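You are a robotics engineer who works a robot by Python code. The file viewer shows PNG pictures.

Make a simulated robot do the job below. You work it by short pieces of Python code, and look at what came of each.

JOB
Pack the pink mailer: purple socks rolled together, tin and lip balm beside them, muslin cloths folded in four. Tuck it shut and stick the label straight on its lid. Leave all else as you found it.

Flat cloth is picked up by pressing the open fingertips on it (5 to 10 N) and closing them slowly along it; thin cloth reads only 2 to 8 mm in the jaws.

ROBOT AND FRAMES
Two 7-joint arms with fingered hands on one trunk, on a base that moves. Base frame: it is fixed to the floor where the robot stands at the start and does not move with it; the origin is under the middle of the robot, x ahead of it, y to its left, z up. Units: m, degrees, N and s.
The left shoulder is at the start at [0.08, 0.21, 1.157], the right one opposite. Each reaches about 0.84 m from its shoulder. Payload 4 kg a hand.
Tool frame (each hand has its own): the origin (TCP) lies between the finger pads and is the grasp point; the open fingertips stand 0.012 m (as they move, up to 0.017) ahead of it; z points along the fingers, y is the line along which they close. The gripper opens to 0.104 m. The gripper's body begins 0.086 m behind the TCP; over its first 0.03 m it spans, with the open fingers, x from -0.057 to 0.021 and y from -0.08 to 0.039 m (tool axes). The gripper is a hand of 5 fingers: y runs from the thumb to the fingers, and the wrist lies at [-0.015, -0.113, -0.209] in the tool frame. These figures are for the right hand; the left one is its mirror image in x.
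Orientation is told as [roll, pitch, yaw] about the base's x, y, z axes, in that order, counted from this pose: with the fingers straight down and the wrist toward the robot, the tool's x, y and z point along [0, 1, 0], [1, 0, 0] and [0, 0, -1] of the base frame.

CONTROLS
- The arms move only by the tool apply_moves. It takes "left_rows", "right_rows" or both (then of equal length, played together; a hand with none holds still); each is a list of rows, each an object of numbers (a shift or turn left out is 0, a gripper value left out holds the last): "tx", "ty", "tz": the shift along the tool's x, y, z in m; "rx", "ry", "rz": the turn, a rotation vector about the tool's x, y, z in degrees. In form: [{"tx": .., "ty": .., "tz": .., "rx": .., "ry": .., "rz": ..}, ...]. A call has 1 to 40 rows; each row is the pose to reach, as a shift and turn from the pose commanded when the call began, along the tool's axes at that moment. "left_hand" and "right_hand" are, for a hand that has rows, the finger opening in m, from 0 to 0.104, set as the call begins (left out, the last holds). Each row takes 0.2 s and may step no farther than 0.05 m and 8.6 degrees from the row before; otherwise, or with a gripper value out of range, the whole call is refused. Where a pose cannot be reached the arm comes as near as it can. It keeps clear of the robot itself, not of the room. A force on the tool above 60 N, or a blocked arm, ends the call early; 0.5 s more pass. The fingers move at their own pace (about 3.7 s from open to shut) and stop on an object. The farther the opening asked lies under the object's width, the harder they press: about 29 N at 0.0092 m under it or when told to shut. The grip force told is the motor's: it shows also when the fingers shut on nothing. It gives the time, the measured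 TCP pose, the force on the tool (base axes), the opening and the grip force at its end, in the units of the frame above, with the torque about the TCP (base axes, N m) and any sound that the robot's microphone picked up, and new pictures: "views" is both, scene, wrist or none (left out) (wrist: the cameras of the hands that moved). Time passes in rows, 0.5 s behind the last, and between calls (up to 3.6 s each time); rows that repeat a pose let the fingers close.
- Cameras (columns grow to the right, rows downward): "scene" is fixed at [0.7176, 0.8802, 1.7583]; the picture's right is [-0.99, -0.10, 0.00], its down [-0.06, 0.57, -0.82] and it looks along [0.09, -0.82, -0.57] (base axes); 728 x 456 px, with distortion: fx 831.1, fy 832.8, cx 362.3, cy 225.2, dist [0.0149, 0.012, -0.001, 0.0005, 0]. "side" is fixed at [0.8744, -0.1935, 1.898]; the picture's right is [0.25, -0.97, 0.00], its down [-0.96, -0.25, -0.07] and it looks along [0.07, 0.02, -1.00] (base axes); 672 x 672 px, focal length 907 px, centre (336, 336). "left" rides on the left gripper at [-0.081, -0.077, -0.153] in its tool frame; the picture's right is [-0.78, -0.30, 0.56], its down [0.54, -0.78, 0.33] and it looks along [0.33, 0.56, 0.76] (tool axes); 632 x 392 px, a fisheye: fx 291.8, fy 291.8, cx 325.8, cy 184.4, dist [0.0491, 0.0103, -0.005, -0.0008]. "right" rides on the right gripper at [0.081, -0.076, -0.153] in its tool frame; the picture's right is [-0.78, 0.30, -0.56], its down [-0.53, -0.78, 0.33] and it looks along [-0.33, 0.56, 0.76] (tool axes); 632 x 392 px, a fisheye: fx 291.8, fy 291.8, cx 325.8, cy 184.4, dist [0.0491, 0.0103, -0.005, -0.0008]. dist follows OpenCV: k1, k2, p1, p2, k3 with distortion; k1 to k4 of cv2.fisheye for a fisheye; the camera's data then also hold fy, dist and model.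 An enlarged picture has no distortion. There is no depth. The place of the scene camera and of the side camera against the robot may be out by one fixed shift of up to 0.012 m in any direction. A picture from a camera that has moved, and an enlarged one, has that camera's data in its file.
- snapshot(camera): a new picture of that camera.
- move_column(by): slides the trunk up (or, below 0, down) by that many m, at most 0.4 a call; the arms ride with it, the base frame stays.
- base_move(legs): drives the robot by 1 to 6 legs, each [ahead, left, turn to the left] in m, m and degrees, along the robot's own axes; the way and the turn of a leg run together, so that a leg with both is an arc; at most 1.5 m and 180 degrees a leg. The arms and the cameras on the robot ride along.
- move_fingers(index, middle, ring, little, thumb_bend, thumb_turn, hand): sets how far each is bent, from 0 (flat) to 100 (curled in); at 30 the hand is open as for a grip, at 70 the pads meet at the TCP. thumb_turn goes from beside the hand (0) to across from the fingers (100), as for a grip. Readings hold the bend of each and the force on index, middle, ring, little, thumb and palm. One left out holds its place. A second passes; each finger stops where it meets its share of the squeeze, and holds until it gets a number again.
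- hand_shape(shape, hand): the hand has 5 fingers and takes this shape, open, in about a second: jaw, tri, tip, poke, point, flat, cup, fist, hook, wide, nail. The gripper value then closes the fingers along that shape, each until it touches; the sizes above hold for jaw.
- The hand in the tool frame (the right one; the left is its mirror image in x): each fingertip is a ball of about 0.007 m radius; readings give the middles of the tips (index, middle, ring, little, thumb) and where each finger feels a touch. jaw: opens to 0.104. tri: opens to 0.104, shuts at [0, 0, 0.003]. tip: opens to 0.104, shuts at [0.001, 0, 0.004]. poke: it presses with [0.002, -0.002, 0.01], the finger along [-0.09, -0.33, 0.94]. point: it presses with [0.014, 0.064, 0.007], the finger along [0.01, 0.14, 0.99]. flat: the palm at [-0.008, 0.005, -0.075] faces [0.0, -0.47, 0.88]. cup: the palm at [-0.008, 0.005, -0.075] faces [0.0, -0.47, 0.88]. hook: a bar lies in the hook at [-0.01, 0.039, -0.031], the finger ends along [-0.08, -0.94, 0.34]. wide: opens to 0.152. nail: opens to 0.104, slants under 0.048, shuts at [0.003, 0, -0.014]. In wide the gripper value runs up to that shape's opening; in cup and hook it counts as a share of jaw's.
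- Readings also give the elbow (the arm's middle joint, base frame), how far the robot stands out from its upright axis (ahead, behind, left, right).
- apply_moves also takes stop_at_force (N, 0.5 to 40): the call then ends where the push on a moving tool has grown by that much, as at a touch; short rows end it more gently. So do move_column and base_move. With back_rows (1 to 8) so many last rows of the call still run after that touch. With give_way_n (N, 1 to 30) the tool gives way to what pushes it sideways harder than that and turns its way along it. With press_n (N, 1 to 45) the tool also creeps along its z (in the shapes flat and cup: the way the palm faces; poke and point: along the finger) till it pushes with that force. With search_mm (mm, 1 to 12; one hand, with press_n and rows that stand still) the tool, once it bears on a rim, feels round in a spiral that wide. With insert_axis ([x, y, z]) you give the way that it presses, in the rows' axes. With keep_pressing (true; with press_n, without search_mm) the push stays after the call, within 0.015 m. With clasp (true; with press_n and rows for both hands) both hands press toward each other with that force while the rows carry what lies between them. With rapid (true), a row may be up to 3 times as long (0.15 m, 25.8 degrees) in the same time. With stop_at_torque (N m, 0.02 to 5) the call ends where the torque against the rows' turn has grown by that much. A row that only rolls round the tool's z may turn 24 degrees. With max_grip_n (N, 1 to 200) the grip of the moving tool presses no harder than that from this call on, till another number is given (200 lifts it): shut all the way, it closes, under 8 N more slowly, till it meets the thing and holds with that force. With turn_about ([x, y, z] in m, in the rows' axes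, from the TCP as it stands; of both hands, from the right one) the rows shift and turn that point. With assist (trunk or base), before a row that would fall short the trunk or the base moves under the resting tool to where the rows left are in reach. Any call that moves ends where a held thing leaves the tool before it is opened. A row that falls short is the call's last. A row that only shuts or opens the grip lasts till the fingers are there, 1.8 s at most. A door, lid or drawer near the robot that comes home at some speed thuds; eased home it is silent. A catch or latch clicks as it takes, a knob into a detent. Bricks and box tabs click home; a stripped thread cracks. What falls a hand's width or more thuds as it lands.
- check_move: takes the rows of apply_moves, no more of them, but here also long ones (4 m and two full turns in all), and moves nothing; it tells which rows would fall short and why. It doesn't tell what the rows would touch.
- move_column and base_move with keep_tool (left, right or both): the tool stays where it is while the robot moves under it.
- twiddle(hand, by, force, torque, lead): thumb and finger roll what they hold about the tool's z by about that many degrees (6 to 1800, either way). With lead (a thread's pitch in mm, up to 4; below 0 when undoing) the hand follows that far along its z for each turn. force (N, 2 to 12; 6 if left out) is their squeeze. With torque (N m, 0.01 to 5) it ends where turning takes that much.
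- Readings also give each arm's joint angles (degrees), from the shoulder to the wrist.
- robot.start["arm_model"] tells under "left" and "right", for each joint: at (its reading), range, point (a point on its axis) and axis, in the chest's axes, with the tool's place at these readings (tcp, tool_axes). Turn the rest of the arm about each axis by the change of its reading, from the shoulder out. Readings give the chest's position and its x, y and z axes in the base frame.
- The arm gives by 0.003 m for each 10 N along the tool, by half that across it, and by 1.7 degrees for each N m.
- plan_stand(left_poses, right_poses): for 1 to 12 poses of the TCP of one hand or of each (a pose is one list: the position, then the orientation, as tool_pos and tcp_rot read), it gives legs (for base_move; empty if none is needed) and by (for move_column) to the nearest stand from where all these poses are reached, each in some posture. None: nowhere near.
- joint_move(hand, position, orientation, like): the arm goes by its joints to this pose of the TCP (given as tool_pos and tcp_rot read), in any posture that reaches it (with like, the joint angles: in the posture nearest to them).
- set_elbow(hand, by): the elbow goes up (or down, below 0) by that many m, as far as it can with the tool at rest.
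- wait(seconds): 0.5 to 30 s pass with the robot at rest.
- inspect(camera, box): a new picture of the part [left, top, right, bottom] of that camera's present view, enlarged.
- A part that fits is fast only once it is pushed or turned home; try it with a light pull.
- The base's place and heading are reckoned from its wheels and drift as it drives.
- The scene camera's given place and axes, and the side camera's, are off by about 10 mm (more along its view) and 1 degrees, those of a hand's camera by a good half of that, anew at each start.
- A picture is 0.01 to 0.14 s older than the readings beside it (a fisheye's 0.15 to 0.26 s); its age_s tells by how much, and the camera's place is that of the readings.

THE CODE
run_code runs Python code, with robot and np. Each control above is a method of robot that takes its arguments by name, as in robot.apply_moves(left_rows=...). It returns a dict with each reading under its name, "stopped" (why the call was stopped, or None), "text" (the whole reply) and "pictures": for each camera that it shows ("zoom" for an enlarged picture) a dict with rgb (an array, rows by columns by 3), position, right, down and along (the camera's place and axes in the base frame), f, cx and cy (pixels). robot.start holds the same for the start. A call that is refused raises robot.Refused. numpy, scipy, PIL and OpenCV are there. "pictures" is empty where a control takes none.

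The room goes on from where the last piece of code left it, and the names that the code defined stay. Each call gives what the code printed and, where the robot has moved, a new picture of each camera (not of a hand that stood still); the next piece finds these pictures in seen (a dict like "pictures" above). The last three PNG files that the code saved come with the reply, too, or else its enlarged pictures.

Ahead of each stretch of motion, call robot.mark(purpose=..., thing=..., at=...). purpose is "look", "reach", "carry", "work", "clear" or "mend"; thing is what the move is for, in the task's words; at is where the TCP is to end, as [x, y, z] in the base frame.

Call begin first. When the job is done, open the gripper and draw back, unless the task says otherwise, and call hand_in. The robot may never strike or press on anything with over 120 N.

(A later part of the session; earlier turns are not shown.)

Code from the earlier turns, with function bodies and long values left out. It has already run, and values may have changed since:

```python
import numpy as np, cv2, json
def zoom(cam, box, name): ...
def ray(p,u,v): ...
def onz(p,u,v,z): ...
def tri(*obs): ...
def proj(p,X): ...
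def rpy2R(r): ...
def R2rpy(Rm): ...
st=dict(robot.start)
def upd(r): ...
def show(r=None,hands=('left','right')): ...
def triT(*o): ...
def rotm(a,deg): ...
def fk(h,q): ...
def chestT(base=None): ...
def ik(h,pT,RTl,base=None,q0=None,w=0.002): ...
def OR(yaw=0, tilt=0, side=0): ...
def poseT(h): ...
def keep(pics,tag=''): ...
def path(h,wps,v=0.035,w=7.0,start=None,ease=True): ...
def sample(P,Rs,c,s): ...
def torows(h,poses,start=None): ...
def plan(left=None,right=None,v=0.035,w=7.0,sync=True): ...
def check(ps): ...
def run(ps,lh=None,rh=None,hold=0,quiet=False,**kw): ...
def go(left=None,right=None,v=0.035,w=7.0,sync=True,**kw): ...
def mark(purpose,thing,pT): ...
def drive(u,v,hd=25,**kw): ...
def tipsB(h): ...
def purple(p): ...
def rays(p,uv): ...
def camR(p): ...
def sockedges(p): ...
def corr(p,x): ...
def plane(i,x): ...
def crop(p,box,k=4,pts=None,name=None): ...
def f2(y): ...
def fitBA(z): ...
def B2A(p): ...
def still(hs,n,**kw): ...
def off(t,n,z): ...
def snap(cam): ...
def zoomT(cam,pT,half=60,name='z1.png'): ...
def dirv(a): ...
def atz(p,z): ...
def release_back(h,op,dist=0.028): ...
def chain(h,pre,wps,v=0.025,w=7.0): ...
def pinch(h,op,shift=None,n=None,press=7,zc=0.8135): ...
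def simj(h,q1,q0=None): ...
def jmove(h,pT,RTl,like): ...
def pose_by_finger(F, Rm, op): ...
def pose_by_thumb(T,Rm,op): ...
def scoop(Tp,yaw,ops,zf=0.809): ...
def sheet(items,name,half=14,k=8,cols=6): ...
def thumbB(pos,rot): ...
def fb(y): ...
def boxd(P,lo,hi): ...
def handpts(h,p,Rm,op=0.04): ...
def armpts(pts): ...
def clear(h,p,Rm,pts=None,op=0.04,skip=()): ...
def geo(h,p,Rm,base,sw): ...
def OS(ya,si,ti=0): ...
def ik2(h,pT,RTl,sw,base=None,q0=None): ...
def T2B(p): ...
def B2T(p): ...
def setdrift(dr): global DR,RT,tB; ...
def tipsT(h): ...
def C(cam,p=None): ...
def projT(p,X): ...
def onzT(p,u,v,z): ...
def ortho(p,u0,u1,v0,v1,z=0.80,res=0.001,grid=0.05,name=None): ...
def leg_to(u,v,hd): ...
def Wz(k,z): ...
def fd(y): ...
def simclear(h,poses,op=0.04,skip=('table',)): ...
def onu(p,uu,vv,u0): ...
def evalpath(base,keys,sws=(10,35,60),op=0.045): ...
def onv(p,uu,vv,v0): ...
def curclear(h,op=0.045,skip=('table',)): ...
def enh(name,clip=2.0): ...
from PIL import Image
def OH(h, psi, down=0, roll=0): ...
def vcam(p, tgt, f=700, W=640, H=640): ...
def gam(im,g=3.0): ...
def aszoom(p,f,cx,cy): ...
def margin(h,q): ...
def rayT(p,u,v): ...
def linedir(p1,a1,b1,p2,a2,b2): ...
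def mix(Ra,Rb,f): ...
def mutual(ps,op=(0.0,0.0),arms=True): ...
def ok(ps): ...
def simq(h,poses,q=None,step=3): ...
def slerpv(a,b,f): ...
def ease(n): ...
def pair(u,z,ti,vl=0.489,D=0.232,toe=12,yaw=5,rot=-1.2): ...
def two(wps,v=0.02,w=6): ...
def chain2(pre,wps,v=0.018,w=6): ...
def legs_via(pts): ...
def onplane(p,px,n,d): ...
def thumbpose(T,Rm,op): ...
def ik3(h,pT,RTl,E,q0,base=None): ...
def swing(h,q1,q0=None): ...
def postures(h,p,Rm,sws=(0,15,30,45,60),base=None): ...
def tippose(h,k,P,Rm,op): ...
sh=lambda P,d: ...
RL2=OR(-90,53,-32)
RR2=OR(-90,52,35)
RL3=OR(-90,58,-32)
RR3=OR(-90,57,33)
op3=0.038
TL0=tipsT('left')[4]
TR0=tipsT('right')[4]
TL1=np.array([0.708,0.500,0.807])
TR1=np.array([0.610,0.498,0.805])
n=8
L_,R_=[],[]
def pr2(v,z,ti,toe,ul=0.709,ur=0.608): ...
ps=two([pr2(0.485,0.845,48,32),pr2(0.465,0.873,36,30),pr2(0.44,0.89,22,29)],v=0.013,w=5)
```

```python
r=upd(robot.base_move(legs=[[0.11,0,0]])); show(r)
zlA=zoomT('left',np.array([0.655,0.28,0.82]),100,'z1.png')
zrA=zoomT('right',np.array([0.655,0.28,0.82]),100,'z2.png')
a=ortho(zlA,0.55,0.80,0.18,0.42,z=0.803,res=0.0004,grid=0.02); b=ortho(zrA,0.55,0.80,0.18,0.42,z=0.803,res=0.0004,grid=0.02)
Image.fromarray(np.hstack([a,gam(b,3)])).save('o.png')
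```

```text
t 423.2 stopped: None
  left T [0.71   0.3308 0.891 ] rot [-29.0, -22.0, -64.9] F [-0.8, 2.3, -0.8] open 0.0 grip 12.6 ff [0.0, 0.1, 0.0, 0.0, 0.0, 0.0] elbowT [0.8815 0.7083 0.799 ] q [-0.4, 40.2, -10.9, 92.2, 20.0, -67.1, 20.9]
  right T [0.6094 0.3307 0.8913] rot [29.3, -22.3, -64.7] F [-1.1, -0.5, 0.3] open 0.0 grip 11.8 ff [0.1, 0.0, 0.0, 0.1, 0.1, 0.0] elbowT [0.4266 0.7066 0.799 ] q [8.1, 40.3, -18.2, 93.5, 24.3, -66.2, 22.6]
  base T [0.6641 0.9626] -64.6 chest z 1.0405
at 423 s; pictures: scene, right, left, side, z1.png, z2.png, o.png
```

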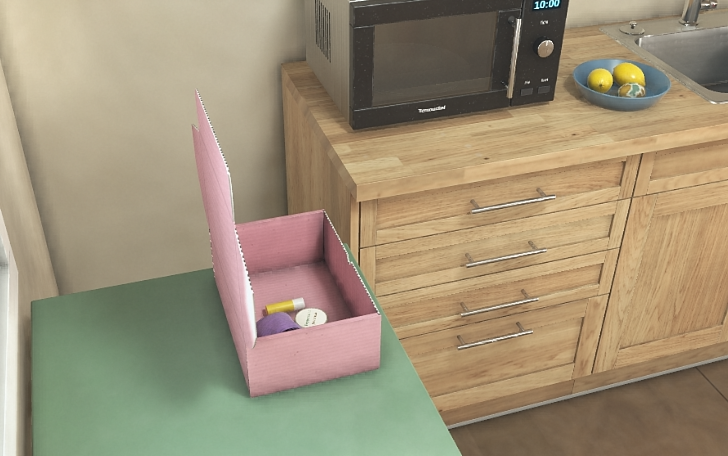

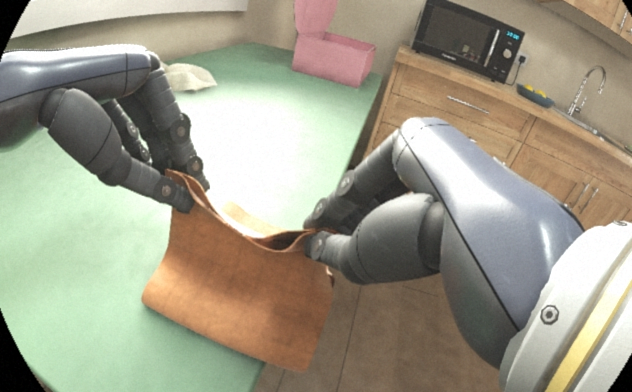

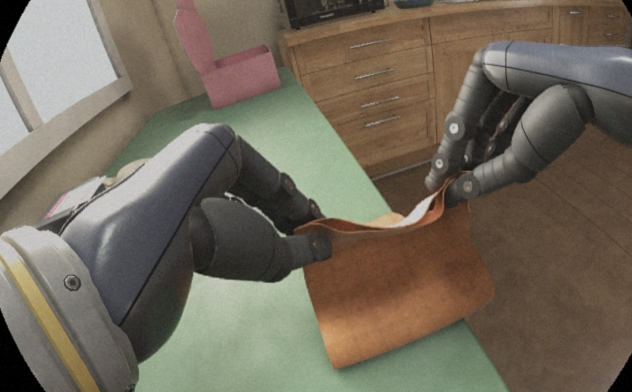

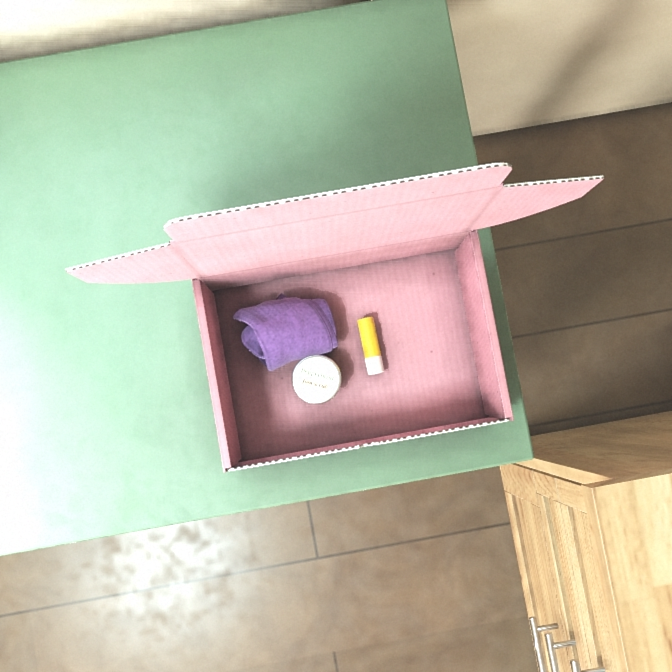

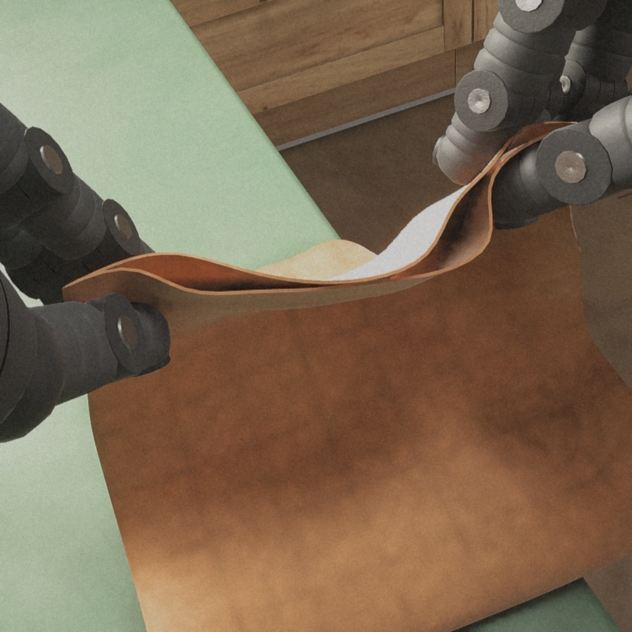

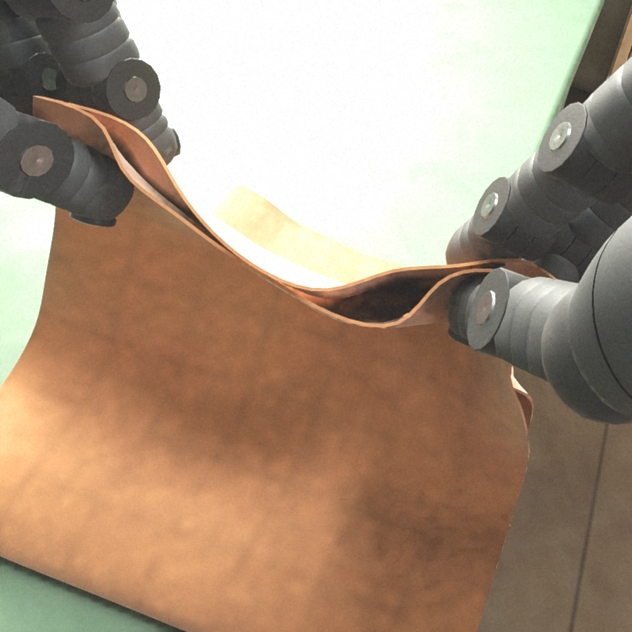

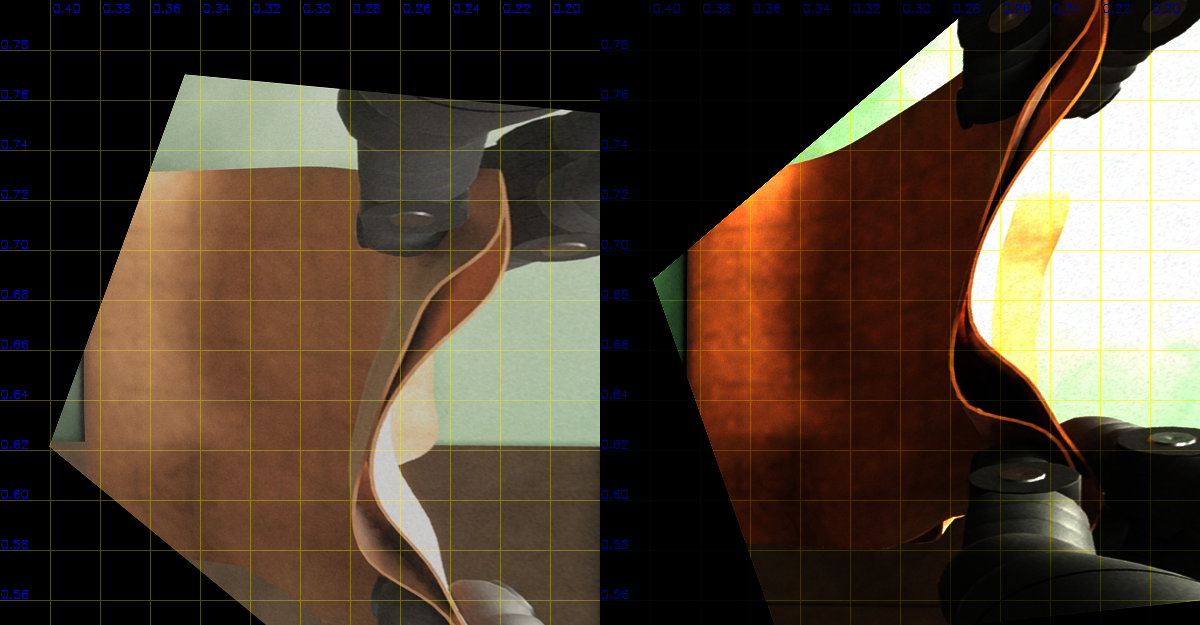

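```python
ps=two([pr2(0.30,0.868,5,28,0.707,0.606),pr2(0.274,0.831,-13,27,0.706,0.604)],v=0.011,w=4.5)
print(len(ps['left']),min(mutual(ps)),simq('left',ps['left'])[-1])
if ok(ps):
    r=run(ps)
    zlA=zoomT('left',np.array([0.655,0.29,0.81]),110,'z1.png')
    zrA=zoomT('right',np.array([0.655,0.29,0.81]),110,'z2.png')
```

```text
9 (0.042, 14, 14) [-4, 68, -9, 42, 25, -80, 23]
t 425.5 stopped: None
  left T [0.7056 0.2733 0.8314] rot [-27.2, 13.2, -64.8] F [-0.7, 0.3, 0.7] open 0.0 grip 12.1 ff [0.0, 0.0, 0.1, 0.0, 0.1, 0.0] elbowT [0.8636 0.6161 0.9099] q [-4.0, 68.1, -8.4, 42.9, 25.3, -80.8, 23.4]
  right T [0.6034 0.2733 0.8303] rot [27.0, 13.1, -64.7] F [-2.9, 1.4, -1.5] open 0.0 grip 11.7 ff [0.1, 0.1, 0.0, 0.0, 0.0, 0.1] elbowT [0.4432 0.6148 0.907 ] q [2.3, 67.3, -15.4, 45.3, 32.0, -81.3, 23.5]
  base T [0.6641 0.9626] -64.6 chest z 1.0405
    ["left joints allow a turn about the tool's z of: [50.0, -50.0]", "right joints allow a turn about the tool's z of: [50.0, -50.0]"]
at 426 s; pictures: scene, right, left, side, z1.png, z2.png
```

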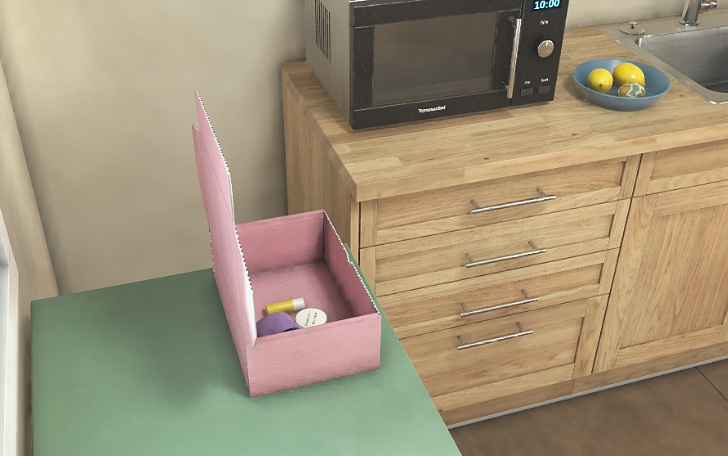

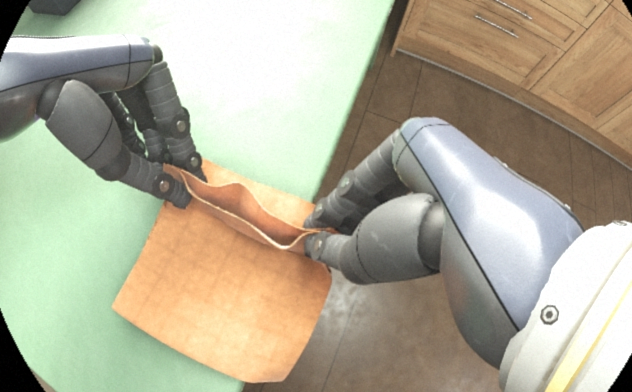

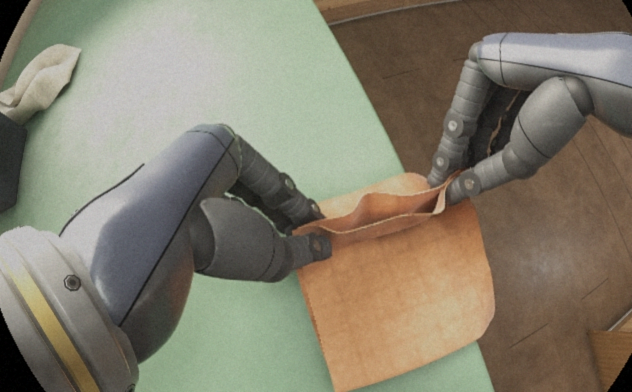

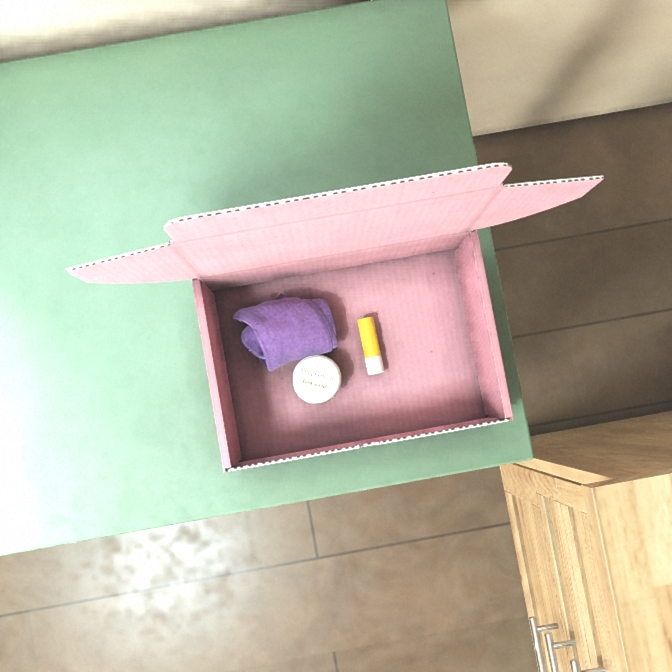

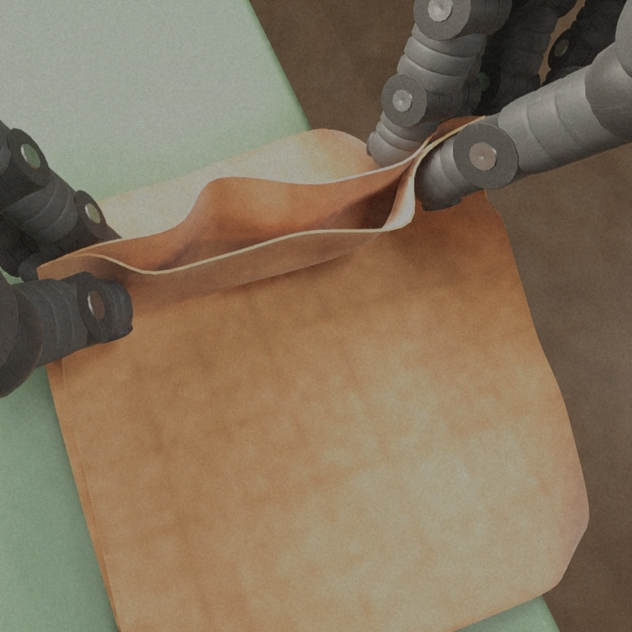

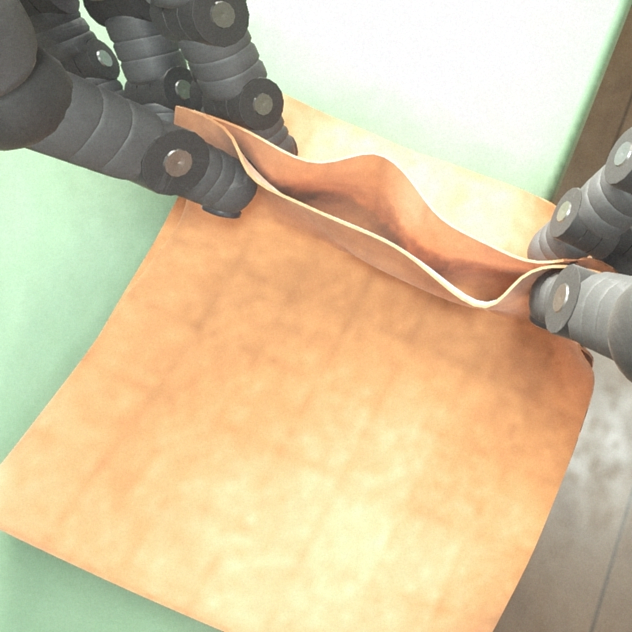

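```python
ps=two([pr2(0.272,0.830,-16,26,0.710,0.598)],v=0.005,w=2)
if ok(ps): r=run(ps,quiet=True)
a,b=pr2(0.272,0.830,-16,26,0.710,0.598)
rel=[pr2(0.269,0.830,-15,26,0.710,0.598),pr2(0.264,0.829,-13,26,0.709,0.599),pr2(0.258,0.828,-10,26,0.708,0.600),pr2(0.250,0.827,-7,26,0.707,0.602),pr2(0.242,0.827,-3,26,0.706,0.603),pr2(0.235,0.828,1,26,0.706,0.603),pr2(0.232,0.834,5,26,0.706,0.603)]
pre={'left':[x[0] for x in rel],'right':[x[1] for x in rel]}
ps=chain2(pre,[pr2(0.25,0.87,12,25,0.72,0.59),pr2(0.30,0.92,15,22,0.74,0.57)],v=0.022)
print(min(mutual(ps,(0.024,0.024))))
if ok(ps):
    mark('clear','orange muslin cloth',ps['right'][-1][0])
    r=run(ps,lh=0.024,rh=0.024)
    zlA=zoomT('left',np.array([0.655,0.31,0.81]),90,'z1.png')
    zrA=zoomT('right',np.array([0.655,0.31,0.81]),90,'z2.png')
```

```text
(0.037, 14, 14)
t 429.5 stopped: None
  left T [0.741  0.3004 0.9195] rot [-21.8, -14.9, -64.8] F [-1.1, 2.8, -0.9] open 0.0251 grip 0.0 ff [0.0, 0.0, 0.0, 0.1, 0.0, 0.0] elbowT [0.8851 0.6547 0.8491] q [0.7, 54.4, -10.8, 81.5, 18.2, -79.0, 20.7]
  right T [0.5697 0.3008 0.9202] rot [21.8, -14.9, -64.7] F [-0.4, -0.9, 0.7] open 0.0223 grip 0.0 ff [0.0, 0.0, 0.0, 0.1, 0.0, 0.0] elbowT [0.4136 0.653  0.852 ] q [9.6, 54.9, -18.1, 82.8, 24.8, -78.6, 22.3]
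  base T [0.6641 0.9626] -64.6 chest z 1.0399
    ["left joints allow a turn about the tool's z of: [110.0, -120.0]", "right joints allow a turn about the tool's z of: [120.0, -110.0]"]
at 430 s; pictures: scene, right, left, side, z1.png, z2.png
```

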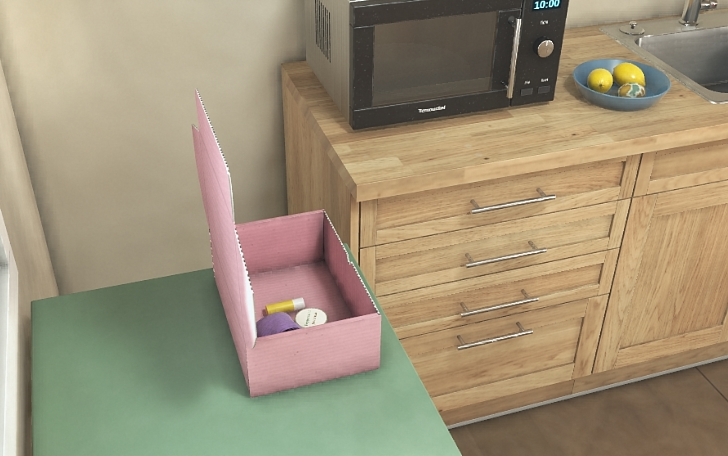

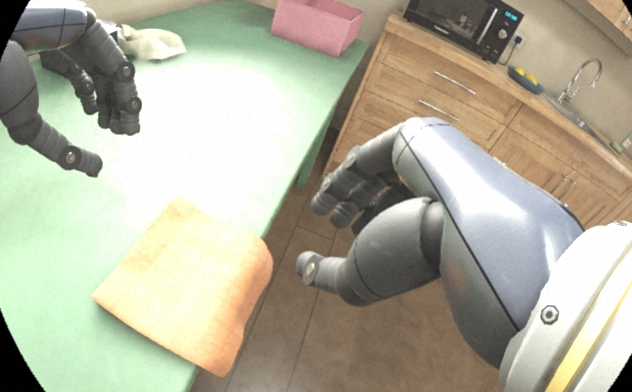

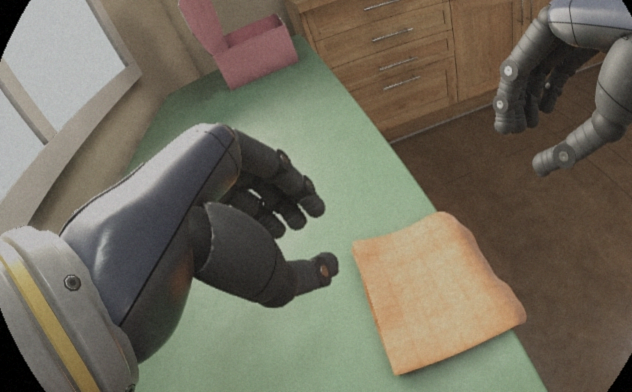

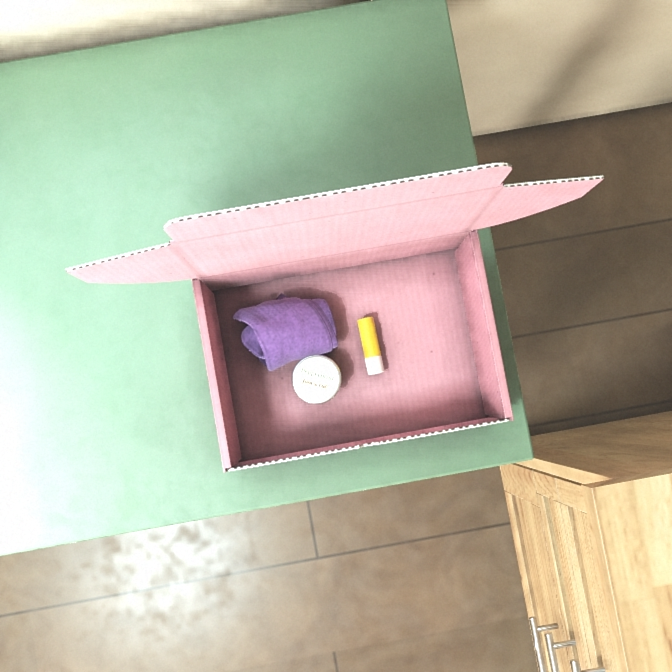

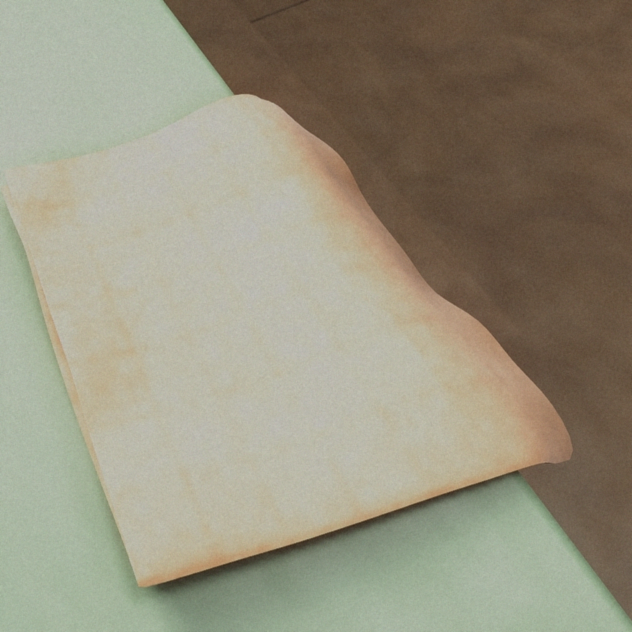

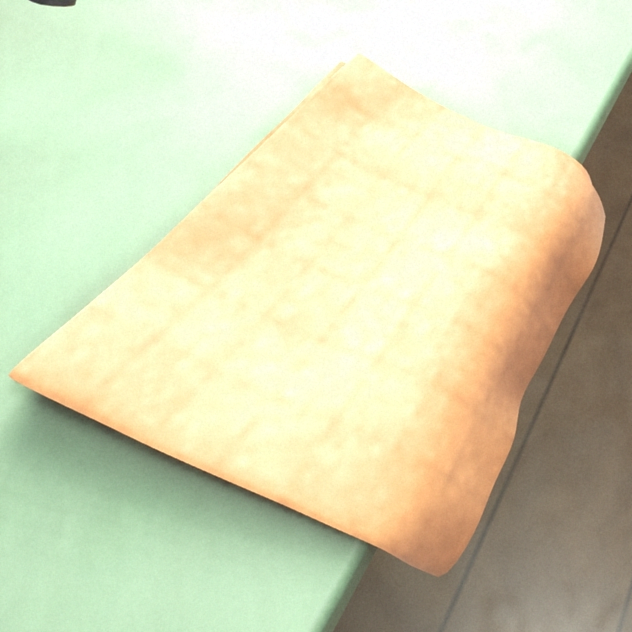

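```python
print('corners',onzT(zlA,140,585,0.807),onzT(zlA,5,170,0.81),onzT(zlA,520,470,0.805),onzT(zlA,233,95,0.805),onzT(zrA,10,377,0.808),onzT(zrA,440,575,0.785))
Pst=(0.02,0.30,-35,1.04); Bst=(0.35,-0.22,-40,1.27)
for base,poses in [(Pst,[thumbpose([0.55,0.31,0.757],OR(0,60),0.06),thumbpose([0.612,0.31,0.757],OR(0,60),0.06),(np.array([0.66,0.31,0.96]),OR(-20,15))]),(Bst,[(np.array([0.76,-0.68,1.09]),OR(-90,10)),(np.array([0.76,-0.69,0.93]),OR(-90,10)),(np.array([0.76,-0.61,0.855]),OR(-90,25))])]:
    for p,Rm in poses:
        ss=[s for s in postures('left',p,Rm,sws=(5,30),base=base) if s[0][5]<0]
        print(p.round(3),[(s[0].round(0).tolist(),s[2][3].round(2).tolist(),clear('left',p,Rm,s[2],0.0,skip=('table',))) for s in ss[:2]])
```

```text
corners [0.7293 0.3796 0.807 ] [0.7216 0.2388 0.81  ] [0.6239 0.3857 0.805 ] [0.6237 0.243  0.805 ] [0.7243 0.3777 0.808 ] [0.5939 0.3814 0.785 ]
[0.566 0.31  0.791] [([105.0, 38.0, -142.0, 114.0, -76.0, -76.0, 98.0], [0.26, 0.62, 0.81], (0.492, 'disp', 0))]
[0.628 0.31  0.791] [([105.0, 31.0, -126.0, 107.0, -75.0, -60.0, 96.0], [0.25, 0.59, 0.79], (0.434, 'disp', 0))]
[0.66 0.31 0.96] [([33.0, 53.0, -9.0, 107.0, 15.0, -107.0, 2.0], [0.43, 0.42, 0.85], (0.416, 'disp', 0)), ([54.0, 61.0, -35.0, 107.0, 33.0, -99.0, 20.0], [0.44, 0.52, 0.88], (0.416, 'disp', 0))]
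[ 0.76 -0.68  1.09] [([-15.0, 58.0, -11.0, 66.0, 28.0, -79.0, -19.0], [0.69, -0.31, 1.1], (0.043, 'tuck', 42)), ([-2.0, 63.0, -37.0, 66.0, 45.0, -71.0, -8.0], [0.75, -0.28, 1.12], (0.043, 'tuck', 42))]
[ 0.76 -0.69  0.93] [([-15.0, 46.0, -15.0, 55.0, 31.0, -56.0, -27.0], [0.67, -0.27, 1.05], (0.017, 'wallR', 0)), ([-19.0, 45.0, -7.0, 55.0, 27.0, -58.0, -30.0], [0.65, -0.28, 1.05], (0.017, 'wallR', 0))]
[ 0.76  -0.61   0.855] [([3.0, 22.0, -25.0, 68.0, 54.0, -39.0, -53.0], [0.63, -0.16, 0.98], (0.013, 'wallL', 39)), ([-6.0, 21.0, -11.0, 68.0, 51.0, -42.0, -56.0], [0.61, -0.17, 0.98], (0.013, 'wallL', 39))]
at 430 s; pictures: none, as the robot has not moved
```

```python
Pst=(0.03,0.0,0,1.04)
for p,Rm in [thumbpose([0.55,0.31,0.757],OR(0,60),0.06),thumbpose([0.612,0.31,0.757],OR(0,60),0.06),(np.array([0.66,0.25,0.96]),OR(-20,15))]:
    ss=[s for s in postures('left',p,Rm,sws=(5,30),base=Pst) if s[0][5]<0]
    print(p.round(3),[(s[0].round(0).tolist(),s[2][3].round(2).tolist()) for s in ss[:2]])
lg=legs_via([(0.22,0.76,25-50),(0.03,0.0,25)]); print(lg)
mark('reach','orange muslin cloth',np.array([0.62,0.31,0.80]))
r=upd(robot.base_move(legs=lg)); show(r)
pl=snap('left'); pr=snap('right')
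zrA=zoomT('right',np.array([0.655,0.31,0.80]),150,'z2.png')
```

```text
[0.566 0.31  0.791] [([53.0, -6.0, -24.0, 102.0, 90.0, -30.0, -89.0], [0.07, 0.18, 0.74]), ([105.0, 40.0, -116.0, 102.0, -102.0, -18.0, 138.0], [0.04, 0.4, 0.82])]
[0.628 0.31  0.791] [([66.0, 8.0, -50.0, 92.0, 97.0, -16.0, -89.0], [0.11, 0.25, 0.74]), ([28.0, 6.0, -6.0, 92.0, 91.0, -21.0, -88.0], [0.12, 0.22, 0.74])]
[0.66 0.25 0.96] [([21.0, 62.0, -9.0, 81.0, 34.0, -93.0, -16.0], [0.35, 0.31, 0.88]), ([37.0, 68.0, -34.0, 81.0, 51.0, -83.0, -4.0], [0.32, 0.38, 0.91])]
[[0.03823171411203963, -0.4966118544284332, 39.766871352366365], [0.15382620155411628, -0.7940485647689567, 50.0]]
t 436.3 stopped: None
  left T [0.6969 0.0482 0.9194] rot [-21.8, -14.8, 24.0] F [-1.9, -0.6, 0.2] open 0.0251 grip 0.1 ff [0.1, 0.0, 0.1, 0.1, 0.0, 0.1] elbowT [0.3459 0.2009 0.85  ] q [0.7, 54.4, -10.8, 81.5, 18.3, -79.1, 20.7]
  right T [ 0.6932 -0.1231  0.9192] rot [21.9, -14.7, 24.2] F [-0.3, -1.6, -0.2] open 0.0223 grip 0.1 ff [0.1, 0.1, 0.0, 0.0, 0.0, 0.0] elbowT [ 0.3373 -0.2713  0.852 ] q [9.6, 54.9, -18.1, 82.7, 24.9, -78.6, 22.2]
  base T [ 0.0293 -0.0164] 24.6 chest z 1.0399
at 436 s; pictures: scene, right, left, side, z2.png
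```

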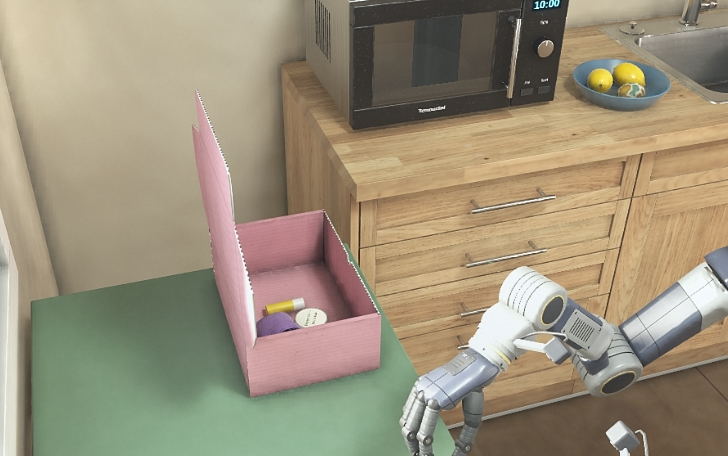

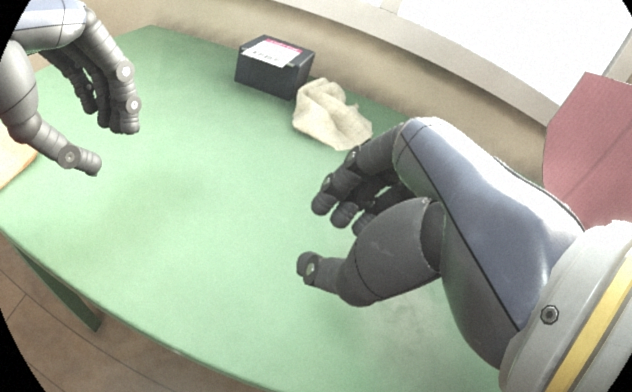

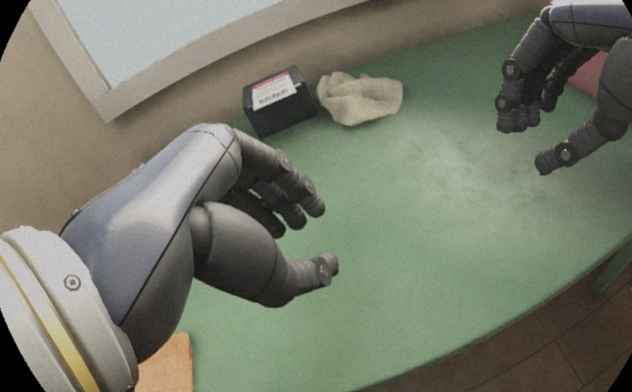

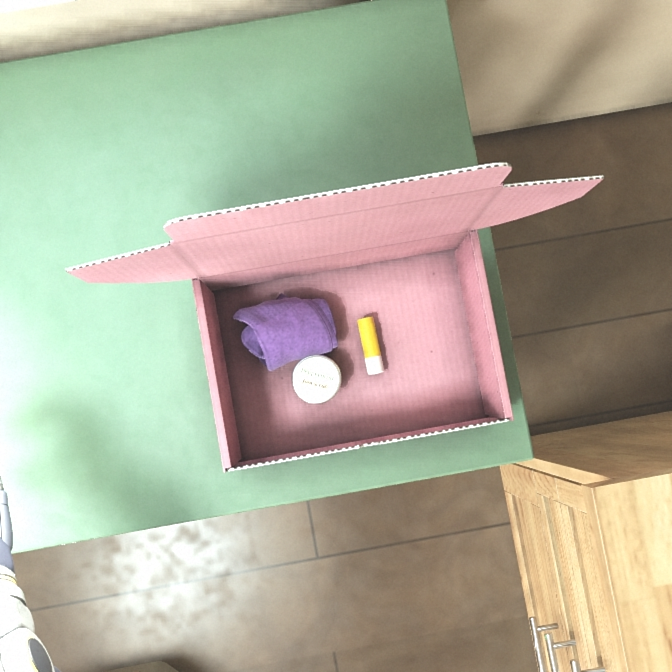

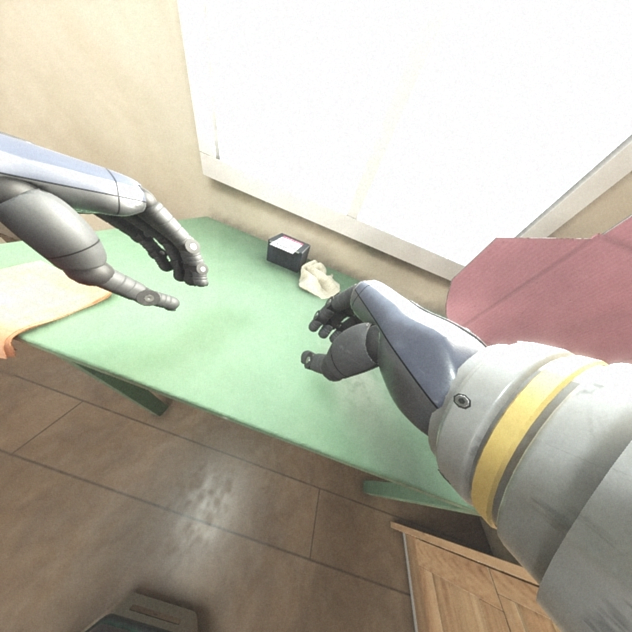

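```python
zlP=C('left',zoom('left',[20,200,212,392],'z3.png'))
opp=0.062; RLp=OR(0,58,-6)
preL=thumbpose([0.545,0.31,0.762],RLp,opp)
pL,RL=poseT('left'); pR,RR=poseT('right')
ps=plan(left=[(np.array([0.60,0.20,0.885]),OR(0,32,-14)),(np.array([0.555,0.29,0.825]),OR(0,50,-8)),preL],
        right=[(np.array([0.61,-0.17,0.92]),OR(15,18,12)),(np.array([0.56,-0.21,0.92]),OR(28,20,4)),(np.array([0.53,-0.23,0.92]),OR(35,22,0))],v=0.028,w=6)
print(len(ps['left']),simq('left',ps['left']),simq('right',ps['right'])[-1],simclear('left',ps['left'],opp,skip=()))
if ok(ps):
    r=run(ps,lh=opp)
    zlA=zoomT('left',np.array([0.62,0.31,0.79]),110,'z1.png')
    zrA=zoomT('right',np.array([0.62,0.31,0.79]),45,'z2.png')
```

```text
14 [[2, 53, -11, 84, 18, -79, 20], [9, 40, -10, 100, 19, -77, 12], [18, 27, -7, 112, 24, -72, 0], [26, 9, -2, 116, 40, -54, -24], [32, -2, 3, 105, 78, -41, -68], [32, -2, 3, 102, 87, -39, -78]] [34, 41, -13, 111, 55, -98, -21] (0.019, 'table', 1)
t 440.1 stopped: None
  left T [0.563  0.3107 0.7973] rot [-6.3, -57.9, 25.4] F [-3.8, 1.0, -0.3] open 0.0608 grip 0.1 ff [0.1, 0.0, 0.0, 0.0, 0.0, 0.0] elbowT [0.0865 0.1802 0.741 ] q [32.7, -2.1, 3.1, 101.9, 86.5, -39.8, -77.6]
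  right T [ 0.5291 -0.2283  0.9201] rot [-0.2, -21.9, 60.1] F [-0.7, 0.4, 0.4] open 0.0223 grip 0.1 ff [0.1, 0.1, 0.0, 0.1, 0.1, 0.0] elbowT [ 0.256  -0.3292  0.802 ] q [33.5, 41.2, -12.7, 111.4, 54.5, -98.7, -20.4]
  base T [ 0.0291 -0.0161] 24.6 chest z 1.0399
    ["left joints allow a turn about the tool's z of: [300.0, -20.0]", "right joints allow a turn about the tool's z of: [70.0, -170.0]"]
at 440 s; pictures: scene, right, left, side, z3.png, z1.png, z2.png
```

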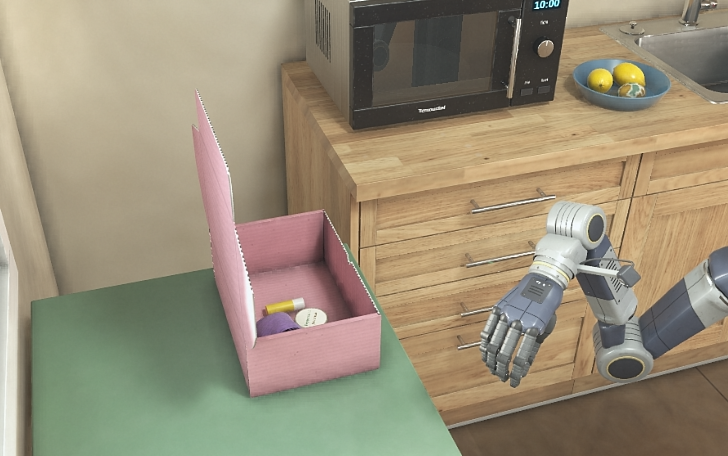

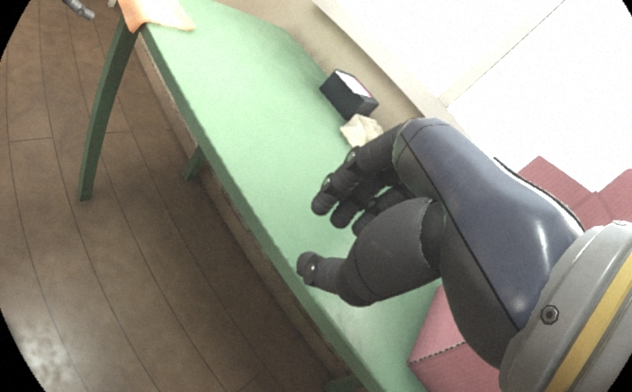

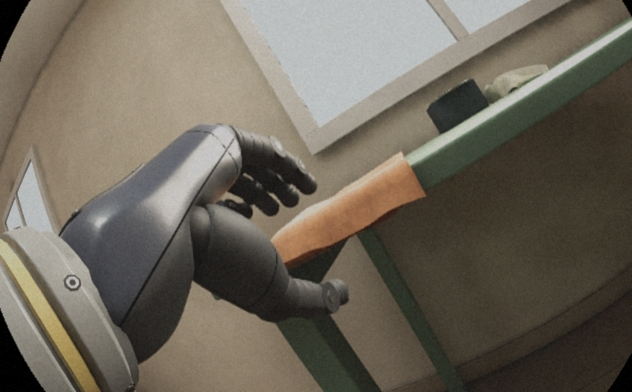

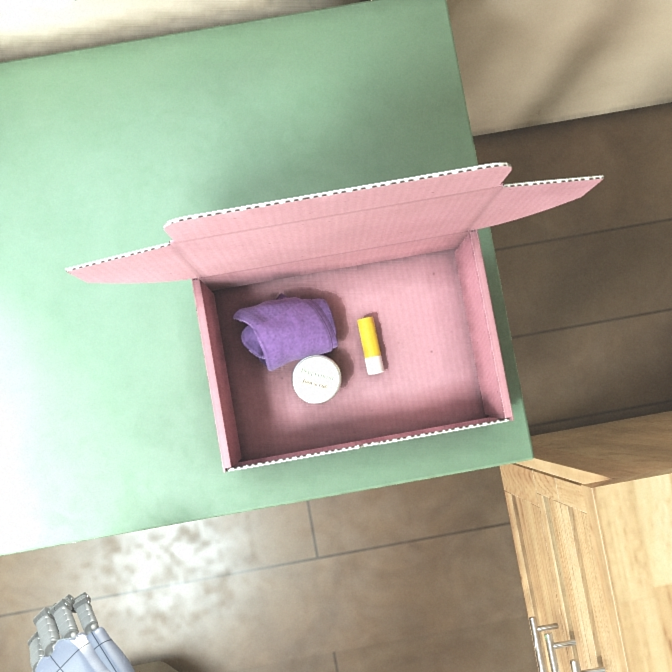

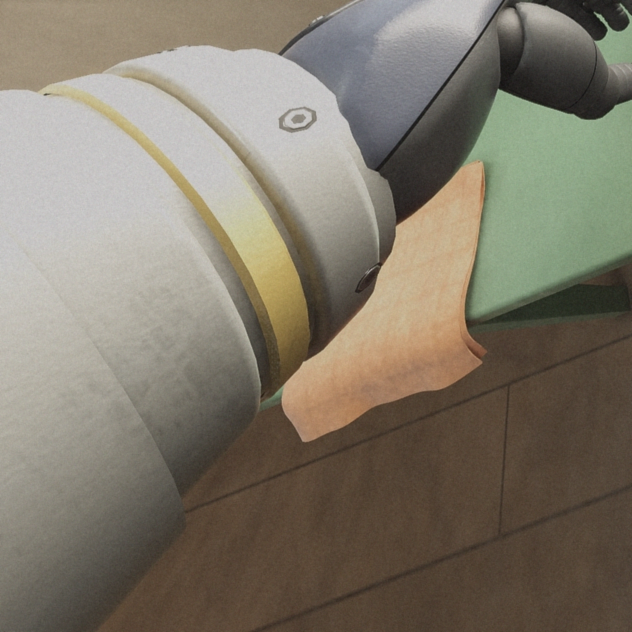

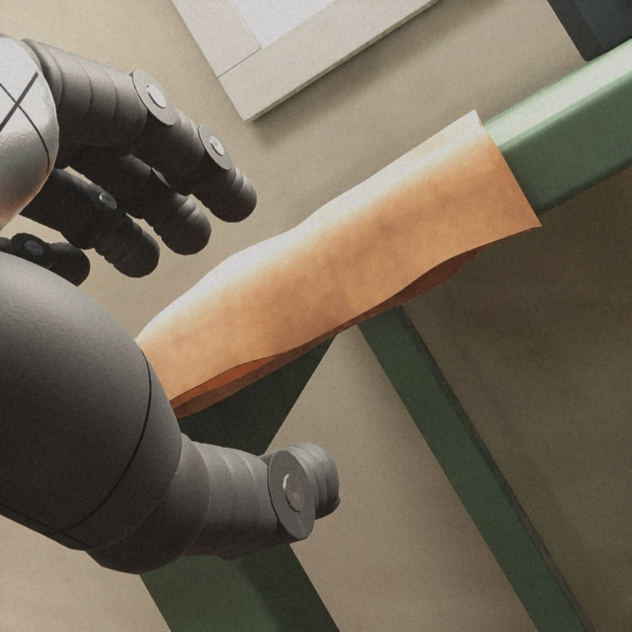

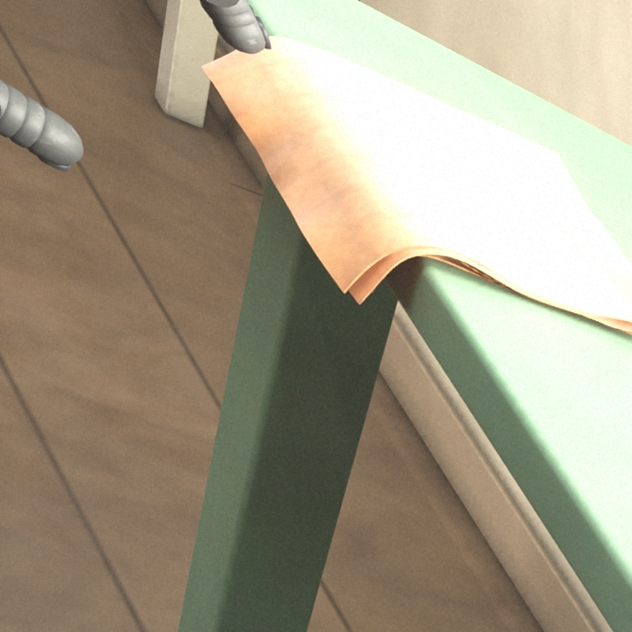

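```python
print('right top',triT((zlA,541,226),(zlP,482,361),(zrA,344,293)),triT((zlA,541,226),(zlP,482,361)))
print('right low',triT((zlP,487,352),(zrA,360,304)))
print('left',triT((zlP,305,441),(zrA,201,68)))
print('table edge',onzT(zlP,472,322,0.8),onzT(zlP,630,252,0.8),onzT(zrA,428,262,0.8),onzT(zrA,625,600,0.8))
for uu in (0.595,0.60): print(uu,[onplane(zlA,p_,np.array([1.,0,0]),uu).round(4).tolist() for p_ in [(335,333),(400,306),(270,365),(180,417)]])
print('table face',[onplane(zlA,p_,np.array([1.,0,0]),0.612).round(4).tolist() for p_ in [(500,148),(540,210)]])
print('far',onzT(zlP,482,162,0.808), 'thumb',tipsT('left')[4],projT(zrA,tipsT('left')[4]))
```

```text
right top (array([0.5992, 0.2375, 0.7793]), [0.0016, 0.001, 0.0006]) (array([0.5992, 0.2374, 0.7789]), [0.0013, 0.0013])
right low (array([0.603 , 0.2349, 0.7794]), [0.0005, 0.0005])
left (array([0.5962, 0.3637, 0.786 ]), [0.0, 0.0])
table edge [0.6178 0.2344 0.8   ] [0.6196 0.1146 0.8   ] [0.6255 0.2442 0.8   ] [0.6109 0.0538 0.8   ]
0.595 [[0.595, 0.3016, 0.7795], [0.595, 0.281, 0.7776], [0.595, 0.3241, 0.7802], [0.595, 0.3586, 0.7792]]
0.6 [[0.6, 0.303, 0.7787], [0.6, 0.2819, 0.7767], [0.6, 0.3261, 0.7794], [0.6, 0.3614, 0.7784]]
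table face [[0.612, 0.2346, 0.8016], [0.612, 0.234, 0.7802]]
far [0.7223 0.2385 0.808 ] thumb [0.5451 0.31   0.7624] [[ 63.9289 145.7965]]
at 440 s; pictures: none, as the robot has not moved
```

```python
RLp=OR(0,62,-4)
ps=plan(left=[thumbpose([0.606,0.301,0.762],RLp,opp)],v=0.014)
if ok(ps):
    r=run(ps,quiet=True)
    T_=[[0.6055,0.301,0.766],[0.6045,0.301,0.772],[0.6035,0.301,0.779],[0.603,0.301,0.785],[0.6035,0.301,0.790],[0.604,0.301,0.793],[0.604,0.301,0.794]]
    L_=[thumbpose(t,RLp,opp+(0.03-opp)*min(1,(i+1)/6)) for i,t in enumerate(T_)]
    if ok({'left':L_}):
        r=run({'left':L_},lh=0.03)
        zlA=zoomT('left',np.array([0.60,0.30,0.80]),80,'z1.png')
        zrA=zoomT('right',np.array([0.60,0.30,0.80]),35,'z2.png')
        print(tipsT('left')[[0,4]])
```

```text
t 444.4 stopped: None
  left T [0.6119 0.3014 0.8156] rot [-4.0, -62.0, 25.4] F [-3.6, -0.3, -1.9] open 0.0314 grip 0.1 ff [0.0, 0.0, 0.0, 0.0, 0.0, 0.0] elbowT [0.1138 0.1984 0.739 ] q [28.4, 4.0, -0.7, 96.4, 90.3, -29.5, -83.1]
  base T [ 0.0291 -0.0161] 24.6 chest z 1.0399
    ["left joints allow a turn about the tool's z of: [310.0, -10.0]"]
[[0.6247 0.2951 0.8337]
 [0.6042 0.3017 0.7935]]
at 444 s; pictures: scene, left, side, z1.png, z2.png
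```

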